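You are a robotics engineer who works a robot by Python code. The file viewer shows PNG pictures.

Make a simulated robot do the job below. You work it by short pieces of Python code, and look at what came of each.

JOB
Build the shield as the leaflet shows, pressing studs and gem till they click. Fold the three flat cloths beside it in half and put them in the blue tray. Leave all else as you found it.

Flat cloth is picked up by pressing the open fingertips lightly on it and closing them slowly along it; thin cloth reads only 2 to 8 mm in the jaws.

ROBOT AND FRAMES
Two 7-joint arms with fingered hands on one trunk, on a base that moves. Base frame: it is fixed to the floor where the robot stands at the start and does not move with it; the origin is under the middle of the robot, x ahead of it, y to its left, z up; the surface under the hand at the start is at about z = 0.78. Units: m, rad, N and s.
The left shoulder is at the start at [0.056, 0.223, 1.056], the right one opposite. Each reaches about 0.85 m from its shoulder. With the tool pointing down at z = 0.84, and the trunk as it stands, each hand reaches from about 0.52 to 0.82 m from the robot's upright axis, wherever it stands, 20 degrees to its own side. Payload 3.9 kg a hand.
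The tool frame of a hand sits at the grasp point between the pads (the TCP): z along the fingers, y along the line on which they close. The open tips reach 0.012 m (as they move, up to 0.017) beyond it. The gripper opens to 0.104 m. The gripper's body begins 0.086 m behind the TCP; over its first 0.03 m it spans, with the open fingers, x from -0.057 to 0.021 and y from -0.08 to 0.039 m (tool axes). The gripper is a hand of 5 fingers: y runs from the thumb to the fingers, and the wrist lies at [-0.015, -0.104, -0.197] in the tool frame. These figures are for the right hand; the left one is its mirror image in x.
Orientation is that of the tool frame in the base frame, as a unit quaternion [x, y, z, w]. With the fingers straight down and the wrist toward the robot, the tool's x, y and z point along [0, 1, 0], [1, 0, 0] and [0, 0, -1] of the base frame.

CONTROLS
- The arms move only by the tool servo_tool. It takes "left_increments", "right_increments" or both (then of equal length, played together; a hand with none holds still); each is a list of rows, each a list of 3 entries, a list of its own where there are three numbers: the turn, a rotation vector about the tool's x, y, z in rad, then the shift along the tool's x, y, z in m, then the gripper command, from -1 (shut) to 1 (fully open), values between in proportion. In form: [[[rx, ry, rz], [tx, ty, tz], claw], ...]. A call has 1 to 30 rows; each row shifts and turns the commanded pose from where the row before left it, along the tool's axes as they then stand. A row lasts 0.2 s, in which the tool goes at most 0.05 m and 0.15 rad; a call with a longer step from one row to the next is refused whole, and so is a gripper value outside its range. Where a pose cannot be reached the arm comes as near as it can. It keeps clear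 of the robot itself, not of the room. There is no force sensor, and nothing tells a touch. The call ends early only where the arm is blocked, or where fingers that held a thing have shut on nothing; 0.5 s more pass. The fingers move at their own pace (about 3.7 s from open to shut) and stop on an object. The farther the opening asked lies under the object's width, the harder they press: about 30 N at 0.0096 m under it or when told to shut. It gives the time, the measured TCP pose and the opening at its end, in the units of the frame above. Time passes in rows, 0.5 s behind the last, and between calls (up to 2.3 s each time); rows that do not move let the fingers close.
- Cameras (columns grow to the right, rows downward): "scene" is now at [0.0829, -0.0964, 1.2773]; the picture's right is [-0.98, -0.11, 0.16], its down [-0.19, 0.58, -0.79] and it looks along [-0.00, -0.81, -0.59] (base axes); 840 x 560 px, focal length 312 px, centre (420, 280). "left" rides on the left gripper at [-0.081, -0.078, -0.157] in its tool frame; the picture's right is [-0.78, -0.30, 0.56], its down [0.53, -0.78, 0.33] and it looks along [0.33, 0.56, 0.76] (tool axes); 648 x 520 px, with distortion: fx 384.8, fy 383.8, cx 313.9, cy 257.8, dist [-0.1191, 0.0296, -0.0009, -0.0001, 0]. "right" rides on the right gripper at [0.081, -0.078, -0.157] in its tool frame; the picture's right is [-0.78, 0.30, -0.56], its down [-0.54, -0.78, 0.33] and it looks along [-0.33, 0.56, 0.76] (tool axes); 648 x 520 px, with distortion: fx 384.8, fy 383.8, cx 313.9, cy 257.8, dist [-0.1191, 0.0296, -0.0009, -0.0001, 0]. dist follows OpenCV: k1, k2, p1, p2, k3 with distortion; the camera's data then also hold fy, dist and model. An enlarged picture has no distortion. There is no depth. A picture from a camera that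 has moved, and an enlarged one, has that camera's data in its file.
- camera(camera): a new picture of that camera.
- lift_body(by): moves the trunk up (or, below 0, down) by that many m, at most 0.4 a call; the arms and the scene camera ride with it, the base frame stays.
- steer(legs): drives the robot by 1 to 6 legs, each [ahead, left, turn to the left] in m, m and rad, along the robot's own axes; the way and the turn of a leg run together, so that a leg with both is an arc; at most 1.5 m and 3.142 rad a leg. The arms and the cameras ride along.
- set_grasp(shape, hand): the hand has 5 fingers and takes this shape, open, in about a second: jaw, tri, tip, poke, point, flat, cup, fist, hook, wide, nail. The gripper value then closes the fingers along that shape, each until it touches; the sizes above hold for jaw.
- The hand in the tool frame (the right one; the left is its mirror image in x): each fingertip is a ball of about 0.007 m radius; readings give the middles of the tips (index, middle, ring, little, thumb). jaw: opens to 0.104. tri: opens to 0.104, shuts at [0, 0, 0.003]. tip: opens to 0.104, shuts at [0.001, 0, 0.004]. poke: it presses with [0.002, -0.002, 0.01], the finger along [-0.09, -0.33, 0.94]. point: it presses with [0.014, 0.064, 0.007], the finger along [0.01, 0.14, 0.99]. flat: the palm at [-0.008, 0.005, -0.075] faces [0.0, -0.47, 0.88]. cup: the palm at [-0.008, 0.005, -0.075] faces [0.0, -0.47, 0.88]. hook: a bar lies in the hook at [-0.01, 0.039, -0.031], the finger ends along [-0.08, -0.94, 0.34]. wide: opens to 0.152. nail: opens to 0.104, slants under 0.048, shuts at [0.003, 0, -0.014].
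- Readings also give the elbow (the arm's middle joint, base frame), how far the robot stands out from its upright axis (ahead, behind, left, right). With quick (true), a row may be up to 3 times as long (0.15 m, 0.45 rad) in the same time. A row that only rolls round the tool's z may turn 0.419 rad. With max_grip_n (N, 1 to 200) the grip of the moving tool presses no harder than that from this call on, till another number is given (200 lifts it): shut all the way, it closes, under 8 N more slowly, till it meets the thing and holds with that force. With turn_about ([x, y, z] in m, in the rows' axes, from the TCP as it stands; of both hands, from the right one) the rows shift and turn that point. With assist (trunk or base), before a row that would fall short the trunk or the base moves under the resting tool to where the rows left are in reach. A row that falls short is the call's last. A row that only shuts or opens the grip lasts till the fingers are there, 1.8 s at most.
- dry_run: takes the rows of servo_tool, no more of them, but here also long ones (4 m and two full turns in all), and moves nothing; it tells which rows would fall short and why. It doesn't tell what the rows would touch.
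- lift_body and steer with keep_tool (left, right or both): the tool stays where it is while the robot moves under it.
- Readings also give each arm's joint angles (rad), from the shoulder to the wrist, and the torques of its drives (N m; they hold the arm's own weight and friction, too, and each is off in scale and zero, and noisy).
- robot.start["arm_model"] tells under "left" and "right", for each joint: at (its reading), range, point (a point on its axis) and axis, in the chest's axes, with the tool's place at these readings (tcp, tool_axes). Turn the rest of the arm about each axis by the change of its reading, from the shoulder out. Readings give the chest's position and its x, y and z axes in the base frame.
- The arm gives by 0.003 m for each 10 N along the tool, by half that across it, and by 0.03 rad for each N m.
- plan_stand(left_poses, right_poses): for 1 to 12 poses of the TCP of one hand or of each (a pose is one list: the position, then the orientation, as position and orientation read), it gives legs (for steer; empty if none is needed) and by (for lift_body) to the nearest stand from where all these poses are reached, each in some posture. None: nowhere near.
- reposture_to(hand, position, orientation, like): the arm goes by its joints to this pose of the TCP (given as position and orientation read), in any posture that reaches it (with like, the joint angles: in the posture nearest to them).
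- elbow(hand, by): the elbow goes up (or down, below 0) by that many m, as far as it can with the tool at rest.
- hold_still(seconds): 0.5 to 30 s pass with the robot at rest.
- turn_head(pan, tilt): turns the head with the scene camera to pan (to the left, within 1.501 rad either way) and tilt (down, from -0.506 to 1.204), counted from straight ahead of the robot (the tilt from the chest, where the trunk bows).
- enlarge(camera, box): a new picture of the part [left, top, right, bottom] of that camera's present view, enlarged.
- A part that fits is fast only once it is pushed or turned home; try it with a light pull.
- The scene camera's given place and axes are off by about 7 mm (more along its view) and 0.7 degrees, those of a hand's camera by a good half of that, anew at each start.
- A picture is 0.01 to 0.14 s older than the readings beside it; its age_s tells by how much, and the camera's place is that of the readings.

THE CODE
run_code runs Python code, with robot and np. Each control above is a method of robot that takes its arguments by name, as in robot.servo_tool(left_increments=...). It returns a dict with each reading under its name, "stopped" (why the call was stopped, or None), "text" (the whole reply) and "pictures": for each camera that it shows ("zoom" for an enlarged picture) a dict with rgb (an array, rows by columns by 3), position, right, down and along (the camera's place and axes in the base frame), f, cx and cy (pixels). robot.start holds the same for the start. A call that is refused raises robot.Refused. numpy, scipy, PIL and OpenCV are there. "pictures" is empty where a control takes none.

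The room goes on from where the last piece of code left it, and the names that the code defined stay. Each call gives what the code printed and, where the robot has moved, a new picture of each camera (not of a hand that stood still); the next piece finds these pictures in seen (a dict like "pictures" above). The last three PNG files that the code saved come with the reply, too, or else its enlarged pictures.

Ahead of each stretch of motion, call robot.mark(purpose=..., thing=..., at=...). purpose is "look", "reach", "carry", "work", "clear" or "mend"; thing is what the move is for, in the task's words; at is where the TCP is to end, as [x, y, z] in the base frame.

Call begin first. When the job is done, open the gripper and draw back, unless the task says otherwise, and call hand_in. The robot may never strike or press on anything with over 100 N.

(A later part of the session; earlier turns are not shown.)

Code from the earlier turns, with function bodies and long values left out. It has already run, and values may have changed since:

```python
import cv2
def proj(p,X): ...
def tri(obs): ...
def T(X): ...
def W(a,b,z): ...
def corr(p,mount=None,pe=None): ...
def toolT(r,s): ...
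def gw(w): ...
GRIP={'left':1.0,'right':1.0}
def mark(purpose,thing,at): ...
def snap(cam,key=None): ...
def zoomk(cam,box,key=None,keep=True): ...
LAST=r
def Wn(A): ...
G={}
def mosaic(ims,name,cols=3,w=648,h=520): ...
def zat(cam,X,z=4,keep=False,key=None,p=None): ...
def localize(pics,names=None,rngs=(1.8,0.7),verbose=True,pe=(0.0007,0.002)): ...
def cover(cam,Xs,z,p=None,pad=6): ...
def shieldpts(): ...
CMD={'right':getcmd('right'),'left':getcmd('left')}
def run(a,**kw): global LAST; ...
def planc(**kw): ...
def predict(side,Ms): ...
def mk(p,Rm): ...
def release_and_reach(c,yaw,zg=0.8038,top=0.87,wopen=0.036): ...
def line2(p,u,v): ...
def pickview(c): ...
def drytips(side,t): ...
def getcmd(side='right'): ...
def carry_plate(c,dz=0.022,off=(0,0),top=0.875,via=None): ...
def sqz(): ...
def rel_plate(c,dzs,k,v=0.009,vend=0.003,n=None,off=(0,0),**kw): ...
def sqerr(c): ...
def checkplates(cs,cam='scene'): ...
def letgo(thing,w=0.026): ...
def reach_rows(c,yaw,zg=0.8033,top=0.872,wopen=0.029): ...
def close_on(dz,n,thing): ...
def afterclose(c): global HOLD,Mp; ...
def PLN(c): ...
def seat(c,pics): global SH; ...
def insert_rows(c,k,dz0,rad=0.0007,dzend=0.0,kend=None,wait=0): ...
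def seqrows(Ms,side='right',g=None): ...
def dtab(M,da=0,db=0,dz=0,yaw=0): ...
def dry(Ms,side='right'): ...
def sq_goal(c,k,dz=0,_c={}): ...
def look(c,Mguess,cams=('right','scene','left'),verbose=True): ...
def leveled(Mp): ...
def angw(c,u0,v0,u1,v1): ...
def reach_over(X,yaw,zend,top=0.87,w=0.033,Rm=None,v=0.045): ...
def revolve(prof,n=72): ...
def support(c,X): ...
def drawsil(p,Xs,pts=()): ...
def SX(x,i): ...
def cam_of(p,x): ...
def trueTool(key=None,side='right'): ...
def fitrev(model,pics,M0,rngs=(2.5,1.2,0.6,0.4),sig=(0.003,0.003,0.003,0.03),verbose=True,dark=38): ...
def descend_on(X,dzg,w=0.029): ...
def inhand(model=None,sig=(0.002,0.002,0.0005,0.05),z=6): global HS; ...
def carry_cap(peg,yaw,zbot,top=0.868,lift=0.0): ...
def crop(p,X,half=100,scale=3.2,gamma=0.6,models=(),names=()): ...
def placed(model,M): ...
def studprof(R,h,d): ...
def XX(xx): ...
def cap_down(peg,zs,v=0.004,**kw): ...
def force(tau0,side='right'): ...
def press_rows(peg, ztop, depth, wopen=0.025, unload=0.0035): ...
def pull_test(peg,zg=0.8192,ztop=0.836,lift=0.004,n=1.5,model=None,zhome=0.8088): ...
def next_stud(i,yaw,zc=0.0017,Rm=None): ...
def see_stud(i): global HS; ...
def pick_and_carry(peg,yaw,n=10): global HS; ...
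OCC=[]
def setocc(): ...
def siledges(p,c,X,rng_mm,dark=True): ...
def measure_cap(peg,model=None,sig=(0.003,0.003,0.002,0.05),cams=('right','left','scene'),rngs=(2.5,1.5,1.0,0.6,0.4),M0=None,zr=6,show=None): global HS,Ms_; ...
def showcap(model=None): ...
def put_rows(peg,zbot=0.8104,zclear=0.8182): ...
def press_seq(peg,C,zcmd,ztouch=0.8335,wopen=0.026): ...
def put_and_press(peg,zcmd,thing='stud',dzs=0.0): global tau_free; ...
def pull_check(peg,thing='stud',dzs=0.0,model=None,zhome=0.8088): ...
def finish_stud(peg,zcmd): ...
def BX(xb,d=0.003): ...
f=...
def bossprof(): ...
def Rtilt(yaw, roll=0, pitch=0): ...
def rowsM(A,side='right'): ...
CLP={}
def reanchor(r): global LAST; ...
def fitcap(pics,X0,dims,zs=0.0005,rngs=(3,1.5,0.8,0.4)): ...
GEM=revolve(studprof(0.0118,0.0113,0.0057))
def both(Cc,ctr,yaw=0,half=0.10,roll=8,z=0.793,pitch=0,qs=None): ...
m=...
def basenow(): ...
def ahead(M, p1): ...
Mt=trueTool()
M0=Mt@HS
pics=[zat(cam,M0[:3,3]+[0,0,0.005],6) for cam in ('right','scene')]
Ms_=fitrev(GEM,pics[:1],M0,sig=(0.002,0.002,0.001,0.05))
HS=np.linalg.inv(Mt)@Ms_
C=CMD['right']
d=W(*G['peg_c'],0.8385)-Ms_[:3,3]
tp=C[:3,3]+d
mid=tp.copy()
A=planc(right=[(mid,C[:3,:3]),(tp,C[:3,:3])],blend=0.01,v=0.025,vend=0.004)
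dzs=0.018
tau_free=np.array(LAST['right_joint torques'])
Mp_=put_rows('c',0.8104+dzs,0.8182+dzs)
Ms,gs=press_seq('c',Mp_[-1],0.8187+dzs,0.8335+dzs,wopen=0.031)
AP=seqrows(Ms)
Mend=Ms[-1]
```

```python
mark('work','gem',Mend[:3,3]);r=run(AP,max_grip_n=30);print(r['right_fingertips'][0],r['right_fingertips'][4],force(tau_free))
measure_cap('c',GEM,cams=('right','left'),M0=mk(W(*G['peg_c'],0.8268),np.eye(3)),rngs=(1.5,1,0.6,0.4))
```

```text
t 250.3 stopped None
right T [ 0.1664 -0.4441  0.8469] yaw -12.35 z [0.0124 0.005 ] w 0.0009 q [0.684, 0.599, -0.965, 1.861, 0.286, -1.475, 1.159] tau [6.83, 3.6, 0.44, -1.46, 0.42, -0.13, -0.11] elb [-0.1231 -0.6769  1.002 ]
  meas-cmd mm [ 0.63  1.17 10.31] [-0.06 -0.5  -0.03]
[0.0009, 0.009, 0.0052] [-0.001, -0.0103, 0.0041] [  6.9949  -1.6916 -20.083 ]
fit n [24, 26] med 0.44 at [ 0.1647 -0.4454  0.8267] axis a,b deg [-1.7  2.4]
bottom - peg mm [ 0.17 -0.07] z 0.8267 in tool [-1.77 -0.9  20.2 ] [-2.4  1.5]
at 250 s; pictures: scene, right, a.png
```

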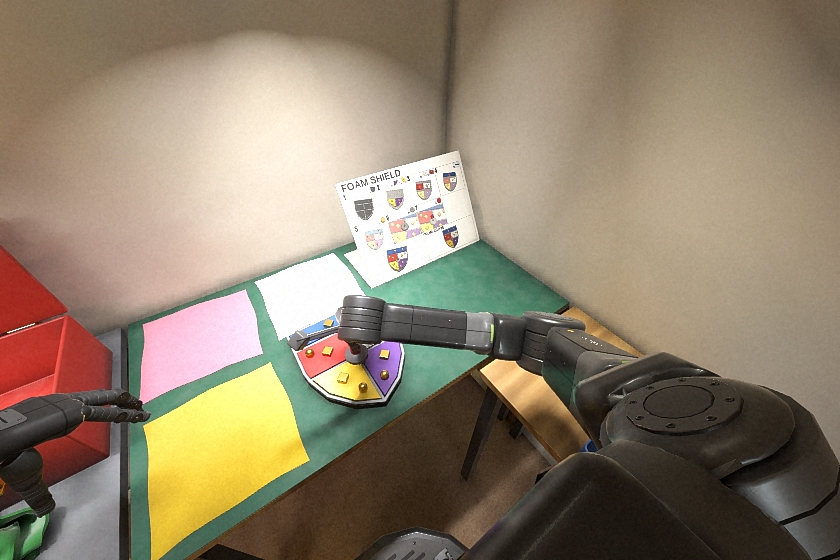

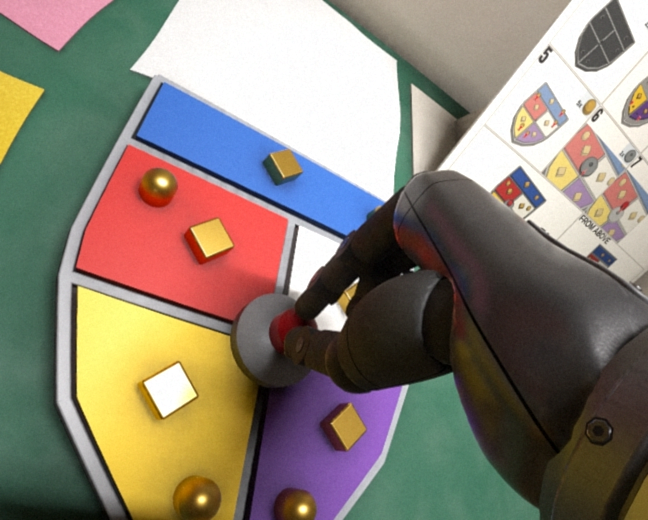

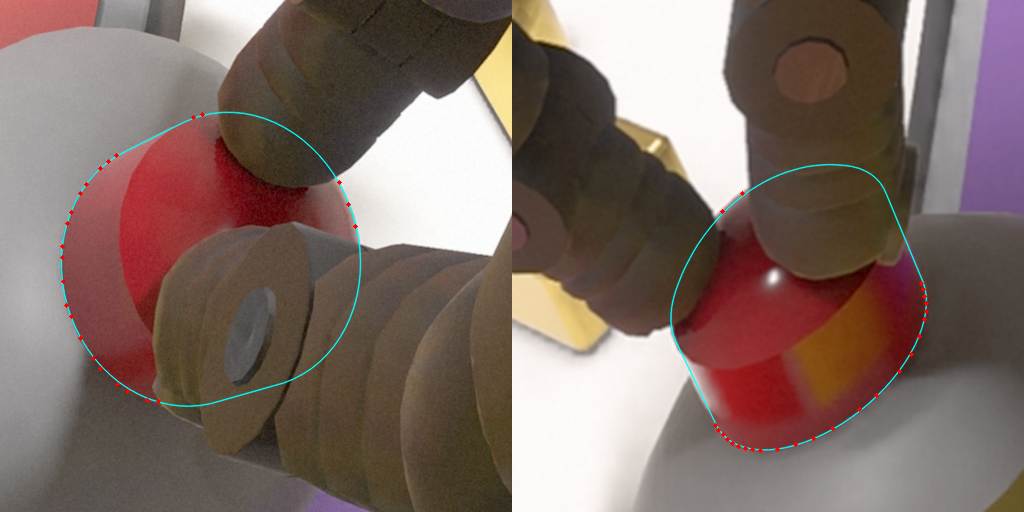

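```python
C=CMD['right'];zt=LAST['right_position'][2]+0.002;ctr=W(*G['peg_c'],0)-C[:3,:3]@np.array([0.0002,-0.0005,0]);zg=0.8192+dzs-0.0005
def at(z,f=1):
    M=C.copy();M[:2,3]=C[:2,3]*(1-f)+ctr[:2]*f;M[2,3]=z;return M
A=seqrows([at((C[2,3]+zt)/2,0),at(zt,0),at(zt,0),at((zt+zg)/2),at(zg)])
for i,row in enumerate(A['right_increments']): row[2]=-1.0 if i==0 else gw(0.032)
A['right_increments'][2][:2]=[[0,0,0],[0,0,0]]
mark('work','gem',at(zg+0.004)[:3,3]);r=run(A)
r=run({'right_increments':[[[0,0,0],[0,0,0],-1.0]]*2+[[[0,0,0],(C[:3,:3].T@np.array([0,0,0.0013])).tolist(),-1.0]]*3},max_grip_n=2);print(r['right_fingertips'][0],r['right_fingertips'][4],force(tau_free))
measure_cap('c',GEM,cams=('right','left'),M0=mk(W(*G['peg_c'],0.8275),np.eye(3)),rngs=(3.5,2,1,0.6,0.4))
```

```text
t 251.8 stopped None
right T [ 0.1661 -0.4451  0.8365] yaw -12.35 z [0.0041 0.0017] w 0.033 q [0.684, 0.606, -0.986, 1.852, 0.284, -1.461, 1.173] tau [13.68, 2.66, 4.82, 4.02, -0.7, 0.29, 0.03] elb [-0.1237 -0.6783  1.002 ]
  meas-cmd mm [ 1.1   0.59 -0.2 ] [-0.09  0.01 -0.03]
t 254.0 stopped None
right T [ 0.1657 -0.4455  0.8405] yaw -12.35 z [0.0041 0.0017] w 0.0216 q [0.688, 0.609, -0.983, 1.861, 0.29, -1.47, 1.171] tau [14.89, 3.58, 5.56, 4.06, -0.78, 0.24, 0.0] elb [-0.1234 -0.6791  1.003 ]
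  meas-cmd mm [ 0.73  0.14 -0.1 ] [-0.09  0.01 -0.03]
[0.0007, 0.0162, 0.0036] [0.0, -0.0188, 0.0023] [ 0.0901 -1.2556  2.1208]
fit n [30, 27] med 0.42 at [ 0.1646 -0.4454  0.8267] axis a,b deg [-0.2  0.8]
bottom - peg mm [ 0.04 -0.02] z 0.8267 in tool [-0.1  -0.87 13.59] [-0.9  0.1]
at 254 s; pictures: scene, right, a.png
```

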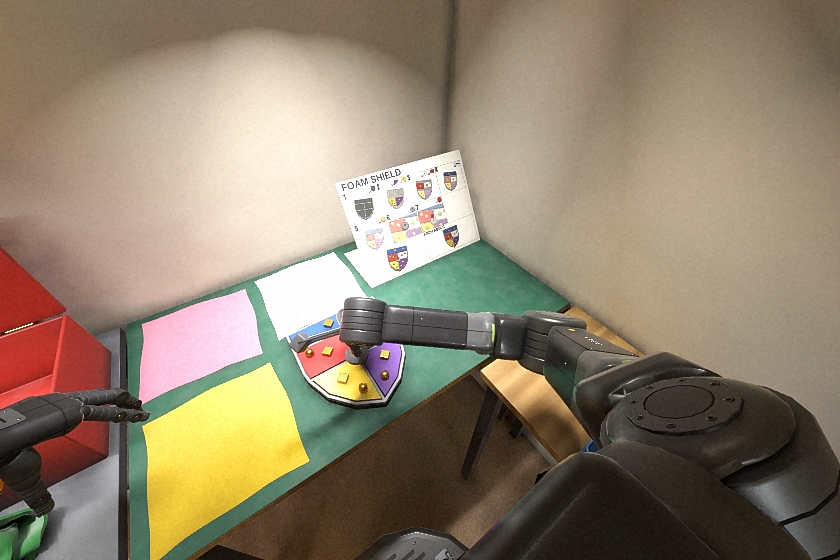

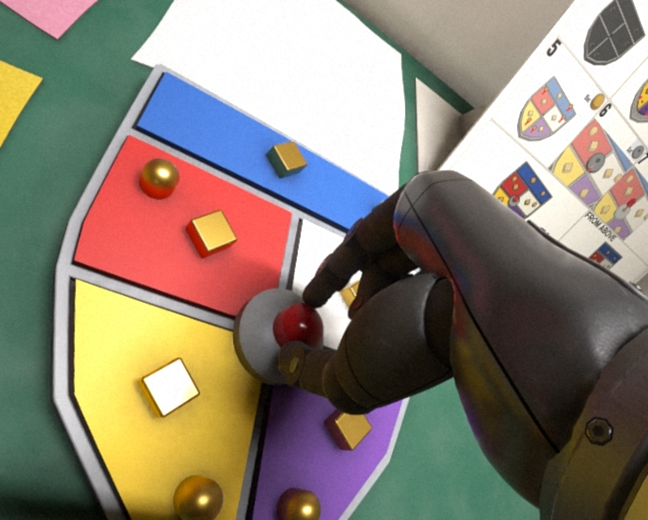

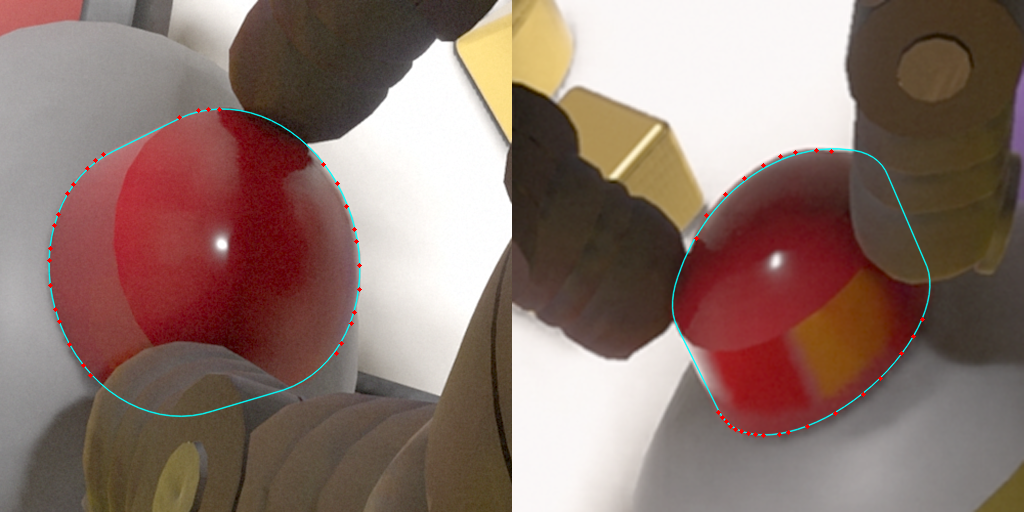

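```python
def ortho(p,a0,a1,b0,b1,z,res=0.001):
    c=corr(p);aa=np.arange(a1,a0,-res);bb=np.arange(b1,b0,-res);Bg,Ag=np.meshgrid(bb,aa)
    X=Wn(np.c_[Ag.ravel(),Bg.ravel(),np.full(Ag.size,z)]);uv=proj(c,X).astype(np.float32);Xc=X-c['position'];dep=Xc@c['along']
    bad=(dep<0.02)|(np.hypot(Xc@c['right'],Xc@c['down'])>1.7*dep);uv[bad]=-10
    return cv2.remap(p['rgb'],uv[:,0].reshape(Ag.shape),uv[:,1].reshape(Ag.shape),cv2.INTER_CUBIC)
def grid(im,a1,b1,res=0.001,step=0.05):
    im=im.copy();H,Wd=im.shape[:2]
    for a in np.arange(np.floor(a1/step)*step,a1-H*res,-step):
        y=int(round((a1-a)/res));im[min(y,H-1),::4]=(0,0,0);cv2.putText(im,'%.2f'%a,(0,y-2),0,0.35,(255,255,255),1)
    for b in np.arange(np.floor(b1/step)*step,b1-Wd*res,-step):
        x=int(round((b1-b)/res));im[::4,min(x,Wd-1)]=(0,0,0);cv2.putText(im,'%.2f'%b,(x+1,10),0,0.35,(255,255,255),1)
    return im
ps=snap('scene');pl=snap('left');pr=snap('right')
zs=zoomk('scene',[100,240,420,453.3],keep=False)
ims=[grid(ortho(p,-0.03,0.63,-0.63,0.05,0.7845),0.63,0.05) for p in (ps,pl,pr,CLP['scene'])]
mosaic(ims,'a.png',2,ims[0].shape[1],ims[0].shape[0])
```

```text
at 254 s; pictures: a.png
```

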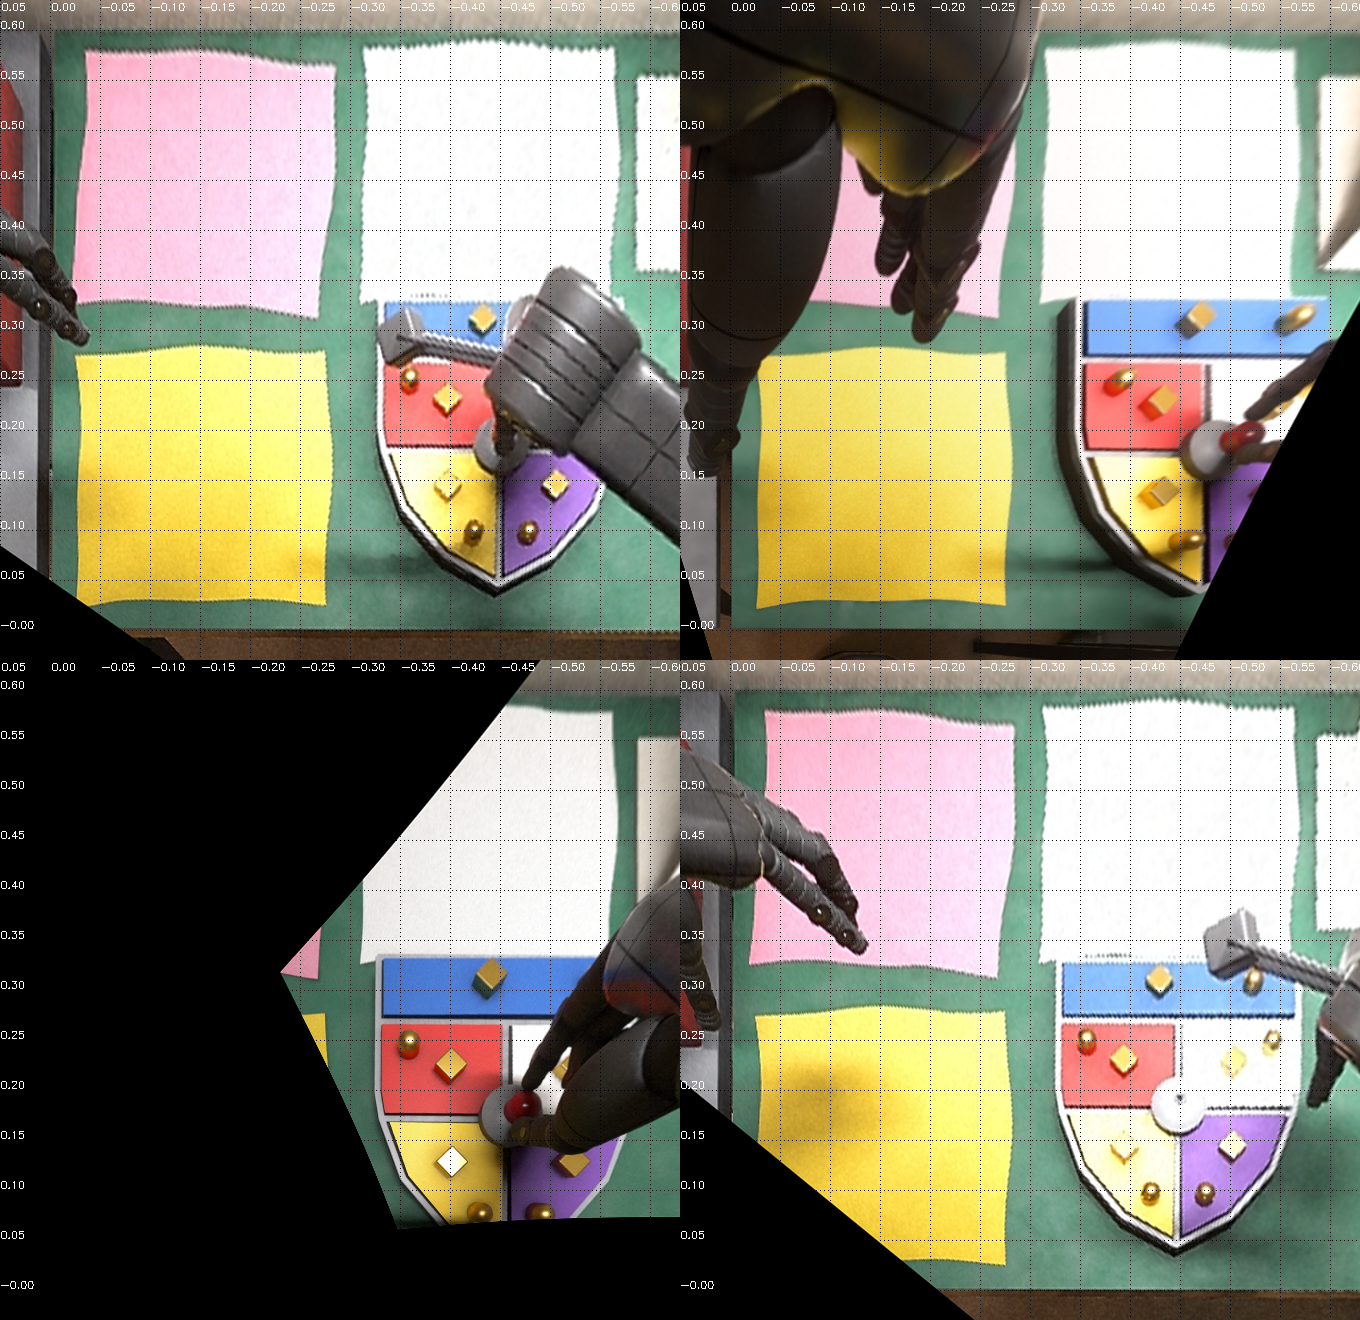

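```python
zl=zoomk('left',[270,130,590,386.8],keep=False);zl2=zoomk('left',[270,230,590,486.8],keep=False)
def yedge(p,res=0.0004):
    im=ortho(p,0.0,0.30,-0.30,0.0,0.7845,res).astype(float);s=im[...,0]-im[...,2]*0.5-im[...,1]*0.3
    return im,s
im,s=yedge(zl);
import matplotlib;matplotlib.use('Agg');import matplotlib.pyplot as plt
m=(im[...,0]>im[...,1]*0.98)&(im[...,0]>im[...,2]*1.4)&(im[...,0]>100)
right=np.array([np.where(r_[300:])[0].max()+300 if r_[300:].any() else np.nan for r_ in m[:, :740]])
near=np.array([np.where(c_[300:720])[0].max()+300 if c_[300:720].any() else np.nan for c_ in m.T])
far=np.array([np.where(c_[20:300])[0].min()+20 if c_[20:300].any() else np.nan for c_ in m.T])
f,ax=plt.subplots(3,1,figsize=(10,7));ax[0].plot(0.3-np.arange(len(right))*0.0004,-right*0.4);ax[0].set_ylim(-286,-268);ax[1].plot(-np.arange(len(near))*0.0004,300-near*0.4);ax[1].set_ylim(18,34);ax[2].plot(-np.arange(len(far))*0.0004,300-far*0.4);ax[2].set_ylim(270,288);f.savefig('b.png')
e1=zat('left',W(0.025,-0.275,0.784),6);e2=zat('right',W(0.312,-0.268,0.784),6)
mosaic([zl['rgb'],e1['rgb'],e2['rgb']],'a.png',3)
```

```text
Traceback (most recent call last):
  File "code136", line 7, in <module>
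    import matplotlib;matplotlib.use('Agg');import matplotlib.pyplot as plt
    ^^^^^^^^^^^^^^^^^
ModuleNotFoundError: No module named 'matplotlib'
at 254 s; pictures: 1476_zoom.png, 1477_zoom.png
```

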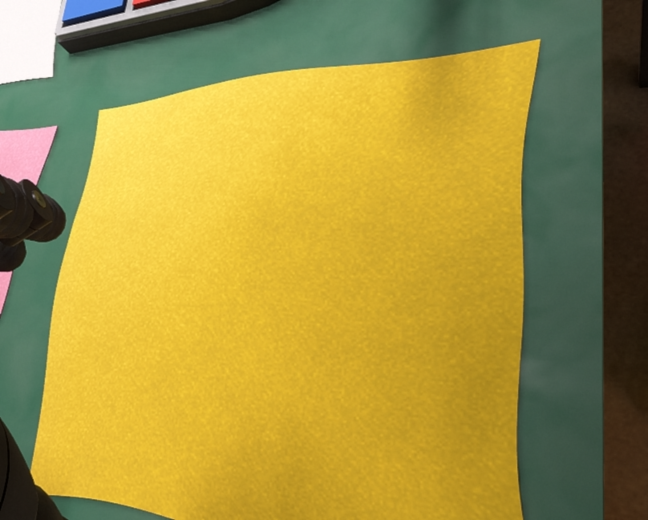

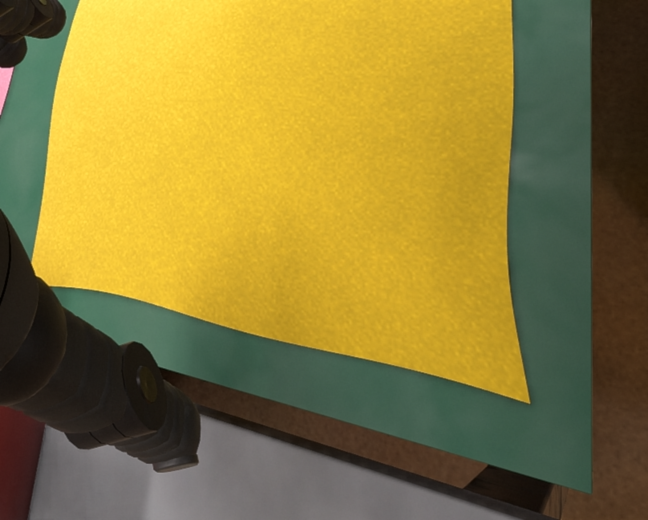

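```python
pts={'yFR':(0.279,-0.274),'yNR':(0.025,-0.275),'yFL':(0.275,-0.025),'pNR':(0.312,-0.268),'wNL':(0.328,-0.309)}
ims=[];ZP={}
for n,c in pts.items():
    for cam in ('left','scene','right'):
        if cam=='right' and n in('yNR','yFL'): ims.append(np.zeros((300,300,3),np.uint8));continue
        z=zat(cam,W(*c,0.7845),6);q=crop(z,W(*c,0.7845),50,3,gamma=0.8);ZP[n,cam]=q;ims.append(q['rgb'].copy())
        u,v=proj(corr(q),W(*c,0.7845))[0]
mosaic([ims[j*3+i] for i in range(3) for j in range(5)],'a.png',5,300,300)
print({k:v for k,v in G.items() if 'z' in k})
```

```text
{'z_pl': array([0.7922]), 'z_kn': array([0.8036]), 'z_r': array([0.8037]), 'z_pg': array([0.8166]), 'z_pc': array([0.8346]), 'z_co': array([0.8076]), 'z_cc': array([0.8256]), 'sz_p': array([0.8081]), 'sz_y': array([0.8082]), 'sz_w': array([0.8084]), 'sz_r': array([0.8081]), 'sz_b': array([0.8082])}
at 254 s; pictures: a.png
```

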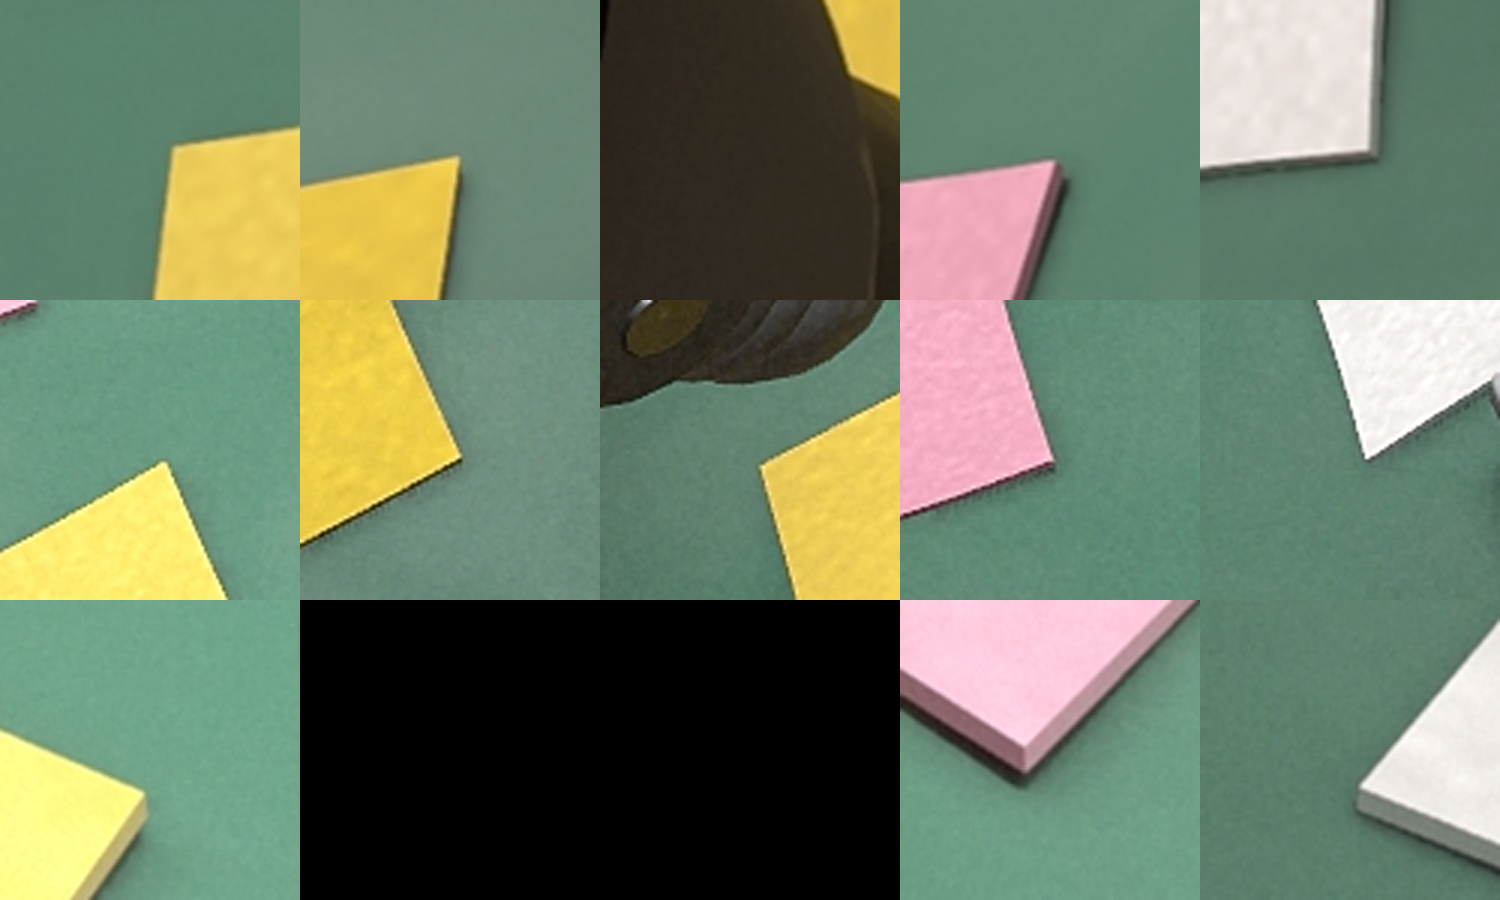

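```python
obs={'yFR':[('left',174,147),('scene',165,162),('right',144,193)],'yNR':[('left',159,156),('scene',161,158)],'pNR':[('left',155,160),('scene',153,161),('right',125,144)],'wNL':[('left',169,149),('scene',166,159),('right',158,187)]}
for n,o in obs.items():
    X,res=tri([(corr(ZP[n,c]),u,v) for c,u,v in o]);print(n,T(X),(res*1e3).round(2))
c=corr(ZP['pNR','right']);X=tri([(corr(ZP['pNR',c_]),u,v) for c_,u,v in obs['pNR']])[0]
for dz in (0.001,0.002,0.003):print(proj(c,X-[0,0,dz]))
```

```text
yFR [ 0.2772 -0.2746  0.7841] [0.13 0.33 0.22]
yNR [ 0.0247 -0.2754  0.7832] [0.1 0.1]
pNR [ 0.3115 -0.2674  0.7843] [0.24 0.53 0.3 ]
wNL [ 0.3273 -0.3098  0.7835] [0.14 0.35 0.24]
[[128.5082 172.8987]]
[[128.5252 192.8393]]
[[128.542  212.6461]]
at 254 s; pictures: none, as the robot has not moved
```

```python
r=letgo('gem',0.033);OCC.clear()
mark('reach','yellow cloth',W(0.150,-0.05,0.792))
r=robot.set_grasp(shape='tip',hand='left');reanchor(r);GRIP['left']=1.0;print(r['left_fingertips'],r['left_grip_width'],r['right_grip_width'])
ROLL=8
def pair(pL,pR,z,roll=ROLL,pitch=0):
    d=np.array(pL)-np.array(pR);yaw=np.degrees(np.arctan2(d[1],d[0]))-90
    return (W(*pL,z),Rtilt(yaw,roll,pitch)),(W(*pR,z),Rtilt(yaw,-roll,pitch))
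yL,yR=(0.150,-0.050),(0.1515,-0.250)
L1,R1=pair(yL,yR,0.800);L0,R0=pair(yL,yR,0.87)
C=CMD['right'];up=C[:3,3].copy();up[2]=0.875
A=planc(left=[(L0[0],L0[1]),L1],right=[(up,C[:3,:3]),R0,R1],gl=gw(0.056),gr=gw(0.056),gfrac=(0.2,0.9),blend=0.035,vend=0.008,v=0.04)
print(len(A['left_increments']));d=robot.dry_run(**A);print(d['text'][:600])
for s in ('left','right'):
    Ms=rowsM(A,s);print(np.array([T(M[:3,3]) for M in Ms]).round(3));predict(s,Ms[::4]+[Ms[-1]])
```

```text
t 255.4 stopped None
right T [ 0.1658 -0.4456  0.8403] yaw -12.35 z [0.0041 0.0017] w 0.0345 q [0.688, 0.609, -0.983, 1.861, 0.29, -1.47, 1.171] tau [13.97, 2.78, 5.11, 3.93, -0.69, 0.27, 0.03] elb [-0.1234 -0.6791  1.003 ]
  meas-cmd mm [ 0.76  0.04 -0.3 ] [-0.09  0.01 -0.03]
base [-0.319  -0.2817] h -0.0 stopped None chest z 1.214
left [ 0.1108 -0.0641  0.9703] meas-cmd [ 0.2  0.9 -0.1]
right [ 0.1658 -0.4456  0.8403] meas-cmd [-0.  -0.1 -0.2]
[[-0.0008, 0.0576, 0.0031], [0.0091, -0.0033, -0.0453], [0.0252, -0.0075, -0.052], [0.0371, -0.0085, -0.0565], [0.0006, -0.0591, 0.0022]] 0.1032 0.0345
13
every row is in reach
left fingertips at the last pose, as now bent (base frame): [[0.44, -0.387, 0.797], [0.388, -0.352, 0.844], [0.39, -0.334, 0.848], [0.392, -0.322, 0.851], [0.33, -0.348, 0.798]]
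right fingertips at the last pose, as now bent (base frame): [[0.343, -0.564, 0.796], [0.312, -0.57, 0.845], [0.303, -0.585, 0.852], [0.298, -0.597, 0.856], [0.297, -0.548, 0.797]]
[[ 0.112 -0.064  0.966]
 [ 0.116 -0.063  0.957]
 [ 0.12  -0.061  0.945]
 [ 0.125 -0.06   0.934]
 [ 0.129 -0.058  0.923]
 [ 0.134 -0.056  0.912]
 [ 0.138 -0.055  0.9  ]
 [ 0.143 -0.053  0.889]
 [ 0.147 -0.051  0.877]
 [ 0.15  -0.05   0.855]
 [ 0.15  -0.05   0.827]
 [ 0.15  -0.05   0.807]
 [ 0.15  -0.05   0.8  ]]
pred [ 1.03  1.13 -1.06  1.99  1.45 -1.02 -0.15] err 0.0000 margin 0.52 elbow [-0.163  0.232  1.138] wrist [0.061 0.03  1.162]
pred [ 0.94  1.12 -1.11  2.01  1.08 -0.92  0.41] err 0.0000 margin 0.50 elbow [-0.169  0.23   1.123] wrist [0.048 0.019 1.117]
pred [ 0.82  1.03 -1.1   1.98  0.7  -1.01  0.99] err 0.0000 margin 0.53 elbow [-0.164  0.215  1.092] wrist [ 0.044 -0.004  1.07 ]
pred [ 0.69  0.95 -1.13  1.84  0.52 -0.91  1.1 ] err 0.0000 margin 0.68 elbow [-0.167  0.199  1.057] wrist [ 0.045 -0.009  0.993]
pred [ 0.68  0.94 -1.13  1.84  0.52 -0.91  1.09] err 0.0000 margin 0.68 elbow [-0.167  0.198  1.056] wrist [ 0.045 -0.009  0.993]
[[ 0.166 -0.446  0.852]
 [ 0.165 -0.442  0.87 ]
 [ 0.164 -0.419  0.874]
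 [ 0.162 -0.391  0.874]
 [ 0.16  -0.363  0.873]
 [ 0.158 -0.335  0.872]
 [ 0.156 -0.307  0.871]
 [ 0.154 -0.28   0.871]
 [ 0.152 -0.259  0.862]
 [ 0.152 -0.251  0.843]
 [ 0.152 -0.25   0.82 ]
 [ 0.152 -0.25   0.806]
 [ 0.152 -0.25   0.8  ]]
pred [ 0.72  0.62 -1.    1.88  0.32 -1.48  1.18] err 0.0000 margin 0.52 elbow [-0.118 -0.681  1.012] wrist [ 0.06  -0.438  1.049]
pred [ 0.8   0.48 -1.07  1.88  0.34 -1.53  1.21] err 0.0000 margin 0.48 elbow [-0.088 -0.639  1.009] wrist [ 0.053 -0.377  1.069]
pred [ 0.83  0.28 -1.17  1.75  0.31 -1.44  1.24] err 0.0000 margin 0.56 elbow [-0.067 -0.577  1.001] wrist [ 0.048 -0.302  1.056]
pred [ 0.76  0.25 -1.23  1.61  0.22 -1.3   1.28] err 0.0000 margin 0.66 elbow [-0.081 -0.567  0.983] wrist [ 0.047 -0.293  0.993]
pred [ 0.77  0.26 -1.24  1.61  0.23 -1.3   1.28] err 0.0000 margin 0.66 elbow [-0.08  -0.568  0.984] wrist [ 0.047 -0.293  0.993]
at 256 s; pictures: scene, right
```

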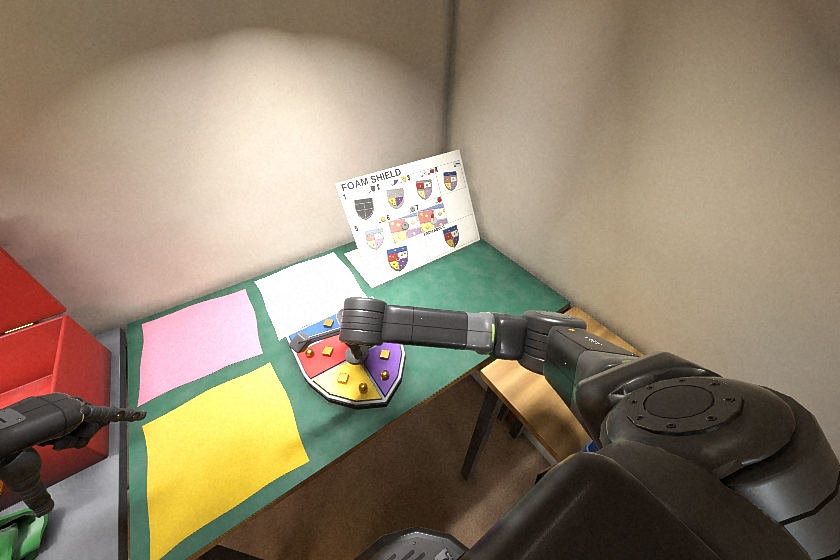

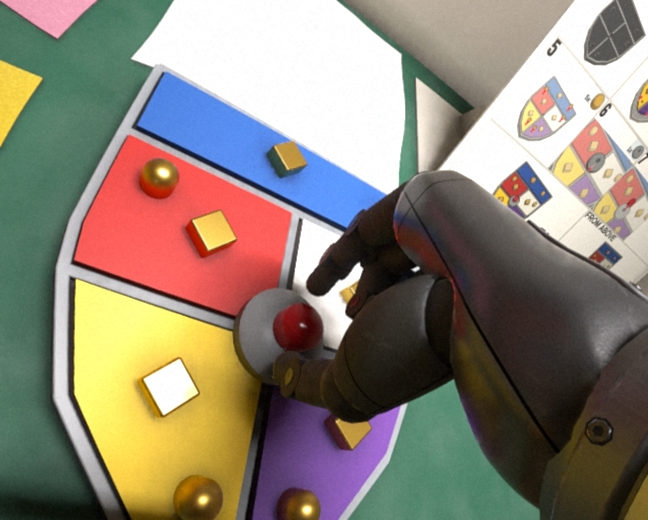

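```python
mark('reach','yellow cloth',R1[0]-[0,0,0.008]);r=run(A);assert not r['stopped']
TF={s:np.array(r[s+'_joint torques']) for s in ('left','right')}
print(r['left_fingertips'][0],r['left_fingertips'][4],r['right_fingertips'][0],r['right_fingertips'][4])
def tipsT(s):
    M=toolT(LAST,s);return np.array([T(M[:3,:3]@np.array(LAST[s+'_fingertips'][i])+M[:3,3]) for i in (0,4)])
print(tipsT('left'),tipsT('right'))
```

```text
t 260.0 stopped None
left T [ 0.1496 -0.0496  0.8006] yaw 0.47 z [-0.0005 -0.1433] w 0.0549 q [0.672, 0.946, -1.11, 1.838, 0.52, -0.904, 1.084] tau [8.7, 3.77, 4.37, 2.71, -0.45, 0.46, -0.13] elb [-0.1703  0.1964  1.058 ]
right T [ 0.152 -0.25   0.8  ] yaw 0.41 z [-0.0007  0.1345] w 0.0543 q [0.698, 0.225, -1.147, 1.611, 0.173, -1.314, 1.201] tau [14.36, -1.3, 4.22, 4.84, -0.64, 0.42, 0.01] elb [-0.0943 -0.5606  0.97  ]
  meas-cmd mm [-0.36  0.41  0.6 ] [-0.19  0.17  0.05]
  meas-cmd mm [ 0.47 -0.01  0.  ] [-0.26  0.07 -0.02]
[-0.0004, 0.0353, 0.004] [0.0009, -0.0364, 0.0033] [-0.0006, 0.0341, 0.0035] [0.0003, -0.0364, 0.0022]
[[ 0.1849 -0.0503  0.7966]
 [ 0.1132 -0.0495  0.7973]] [[ 0.1861 -0.2499  0.7965]
 [ 0.1156 -0.2497  0.7979]]
at 260 s; pictures: scene, right, left
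```

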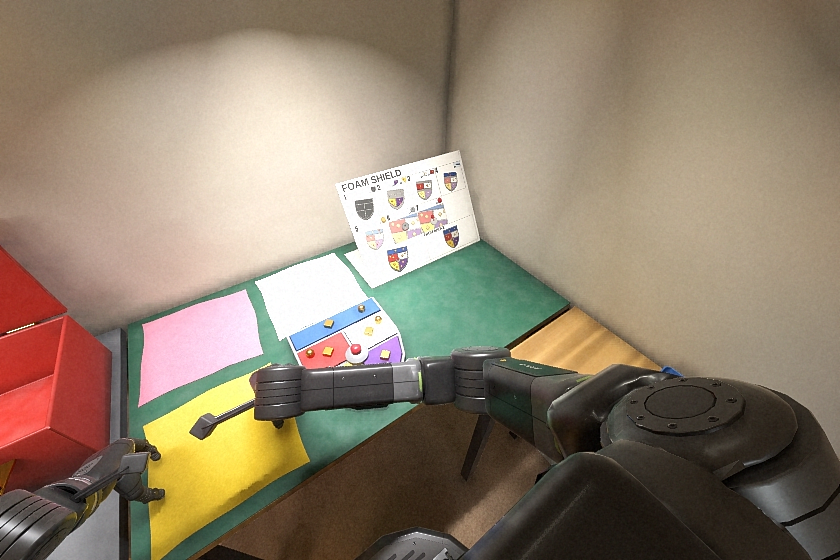

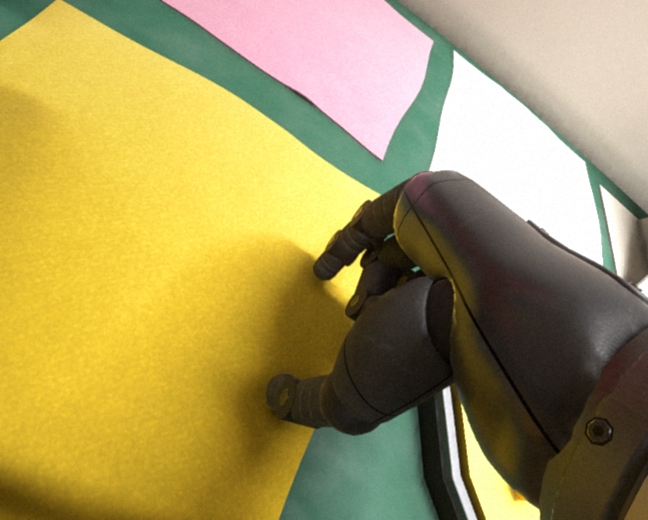

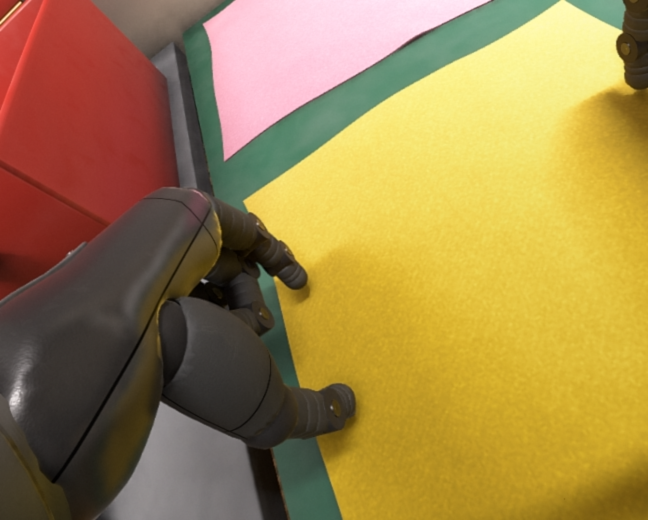

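```python
def both_rows(steps):
    # steps: list of (dL,dR,g): table-frame shifts from the present commanded poses
    A={}
    for s,k in (('left',0),('right',1)):
        a=seqrows([dtab(CMD[s],*st[k]) for st in steps],s)[s+'_increments']
        for row,st in zip(a,steps):
            if st[2] is not None: row[2]=st[2]
            row[0]=[0.0,0.0,0.0] if np.linalg.norm(row[0])<1e-9 else row[0];row[1]=[0.0,0.0,0.0] if np.linalg.norm(row[1])<1e-9 else row[1]
        A[s+'_increments']=a
    return A
def rep():
    for s in ('left','right'): print(s,'F',force(TF[s],s).round(1),'w',LAST[s+'_grip_width'],LAST[s+'_fingertips'][0],LAST[s+'_fingertips'][4],tipsT(s).round(4).tolist())
A=both_rows([((0,0,-0.006),(0,0,-0.006),None),((0,0,-0.009),(0,0,-0.009),None),((0,0,-0.0103),(0,0,-0.010),None)])
r=run(A);rep()
```

```text
t 260.8 stopped None
left T [ 0.1503 -0.0501  0.7926] yaw 0.41 z [ 0.0005 -0.1416] w 0.0549 q [0.66, 0.934, -1.112, 1.815, 0.506, -0.887, 1.084] tau [7.16, 3.2, 3.26, 2.35, -0.15, 0.4, -0.24] elb [-0.1703  0.1932  1.054 ]
right T [ 0.1515 -0.25    0.7913] yaw 0.41 z [0.0004 0.1361] w 0.0546 q [0.688, 0.222, -1.152, 1.588, 0.162, -1.29, 1.204] tau [13.68, -1.87, 3.59, 4.09, -0.48, 0.24, -0.05] elb [-0.0968 -0.5594  0.967 ]
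  meas-cmd mm [ 0.34 -0.09  2.9 ] [-0.12  0.07 -0.02]
  meas-cmd mm [0.03 0.04 1.3 ] [-0.19 -0.02 -0.02]
left F [-0.2 -0.9 -3.3] w 0.0549 [-0.0004, 0.0353, 0.004] [0.0009, -0.0364, 0.0033] [[0.1856, -0.0508, 0.7887], [0.1139, -0.0499, 0.7892]]
right F [ 2.   1.4 -3.1] w 0.0546 [-0.0006, 0.0341, 0.0035] [0.0003, -0.0364, 0.0022] [[0.1856, -0.2498, 0.7878], [0.1151, -0.2496, 0.7891]]
at 261 s; pictures: scene, right, left
```

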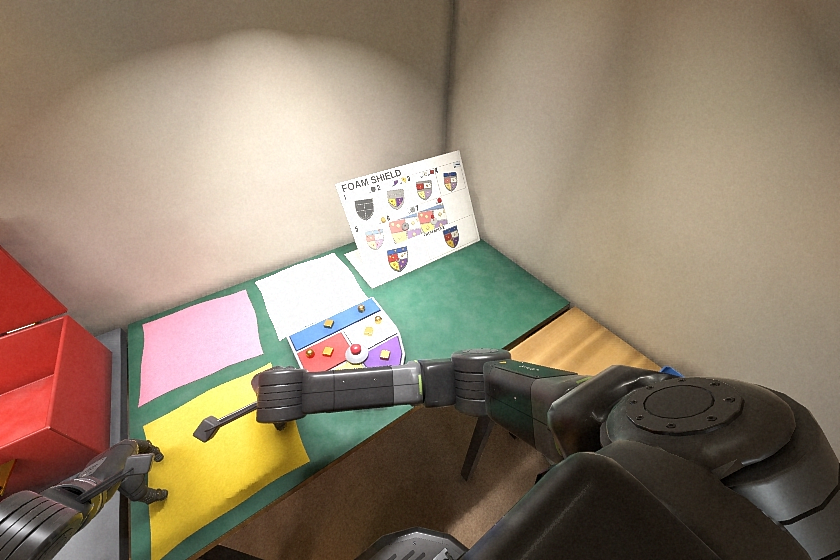

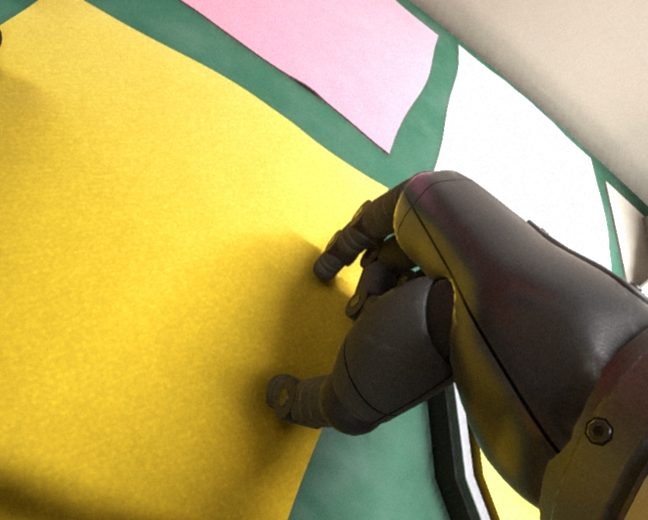

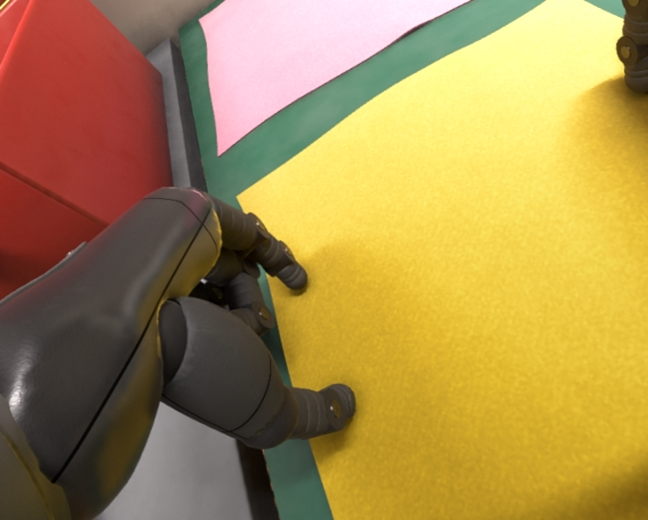

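```python
B4={s:snap(s) for s in ('left','right','scene')}
mark('work','yellow cloth',CMD['right'][:3,3])
A=both_rows([((0,0,-0.0005),(0,0,-0.0012),gw(w)) for w in (0.056,0.052,0.048,0.044,0.040)])
r=run(A,max_grip_n=15);rep()
AF={s:snap(s) for s in ('left','right','scene')}
ims=[grid(ortho(P[s],-0.01,0.31,-0.31,0.01,0.784,0.0008),0.31,0.01,0.0008) for P in (B4,AF) for s in ('left','right','scene')]
mosaic(ims,'a.png',3,ims[0].shape[1],ims[0].shape[0])
```

```text
t 264.2 stopped stopped in row 5 (right hand): the held thing left the tool; the commanded pose is now the measured one
left T [ 0.15   -0.0502  0.7917] yaw 0.39 z [ 0.001  -0.1446] w 0.0192 q [0.658, 0.935, -1.112, 1.815, 0.504, -0.885, 1.084] tau [7.55, 4.39, 3.34, 2.36, -0.31, 0.33, -0.18] elb [-0.1706  0.1942  1.053 ]
right T [ 0.1535 -0.2497  0.792 ] yaw 0.41 z [0.0004 0.1361] w 0.0432 q [0.689, 0.22, -1.15, 1.587, 0.162, -1.29, 1.203] tau [13.14, -1.9, 3.1, 4.09, -0.14, 0.11, -0.09] elb [-0.0959 -0.5591  0.968 ]
time: 264.2
left_position: [0.3856, -0.3674, 0.7917]
left_orientation: [0.812, 0.578, -0.059, 0.042]
left_grip_width: 0.0192
left_shape: tip
left_fingertips: [[-0.0008, 0.0126, 0.0037], [0.0083, -0.002, -0.0558], [0.0253, -0.006, -0.0605], [0.0371, -0.0069, -0.0664], [0.0001, -0.0149, 0.0019]]
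left_
  meas-cmd mm [ 0.06 -0.2   1.44] [-0.12  0.01 -0.05]
time: 264.2
left_position: [0.3856, -0.3674, 0.7917]
left_orientation: [0.812, 0.578, -0.059, 0.042]
left_grip_width: 0.0192
left_shape: tip
left_fingertips: [[-0.0008, 0.0126, 0.0037], [0.0083, -0.002, -0.0558], [0.0253, -0.006, -0.0605], [0.0371, -0.0069, -0.0664], [0.0001, -0.0149, 0.0019]]
left_
  meas-cmd mm [0.98 0.12 1.52] [-0.04  0.21  0.  ]
left F [-1.2  1.4 -1.1] w 0.0192 [-0.0008, 0.0126, 0.0037] [0.0001, -0.0149, 0.0019] [[0.1626, -0.0515, 0.7882], [0.1351, -0.0505, 0.7898]]
right F [ 0.8  1.6 -3.4] w 0.0432 [-0.0005, 0.0303, 0.0045] [0.0002, -0.0308, 0.0026] [[0.1838, -0.2494, 0.7875], [0.1227, -0.2494, 0.7894]]
at 264 s; pictures: scene, right, left, a.png
```

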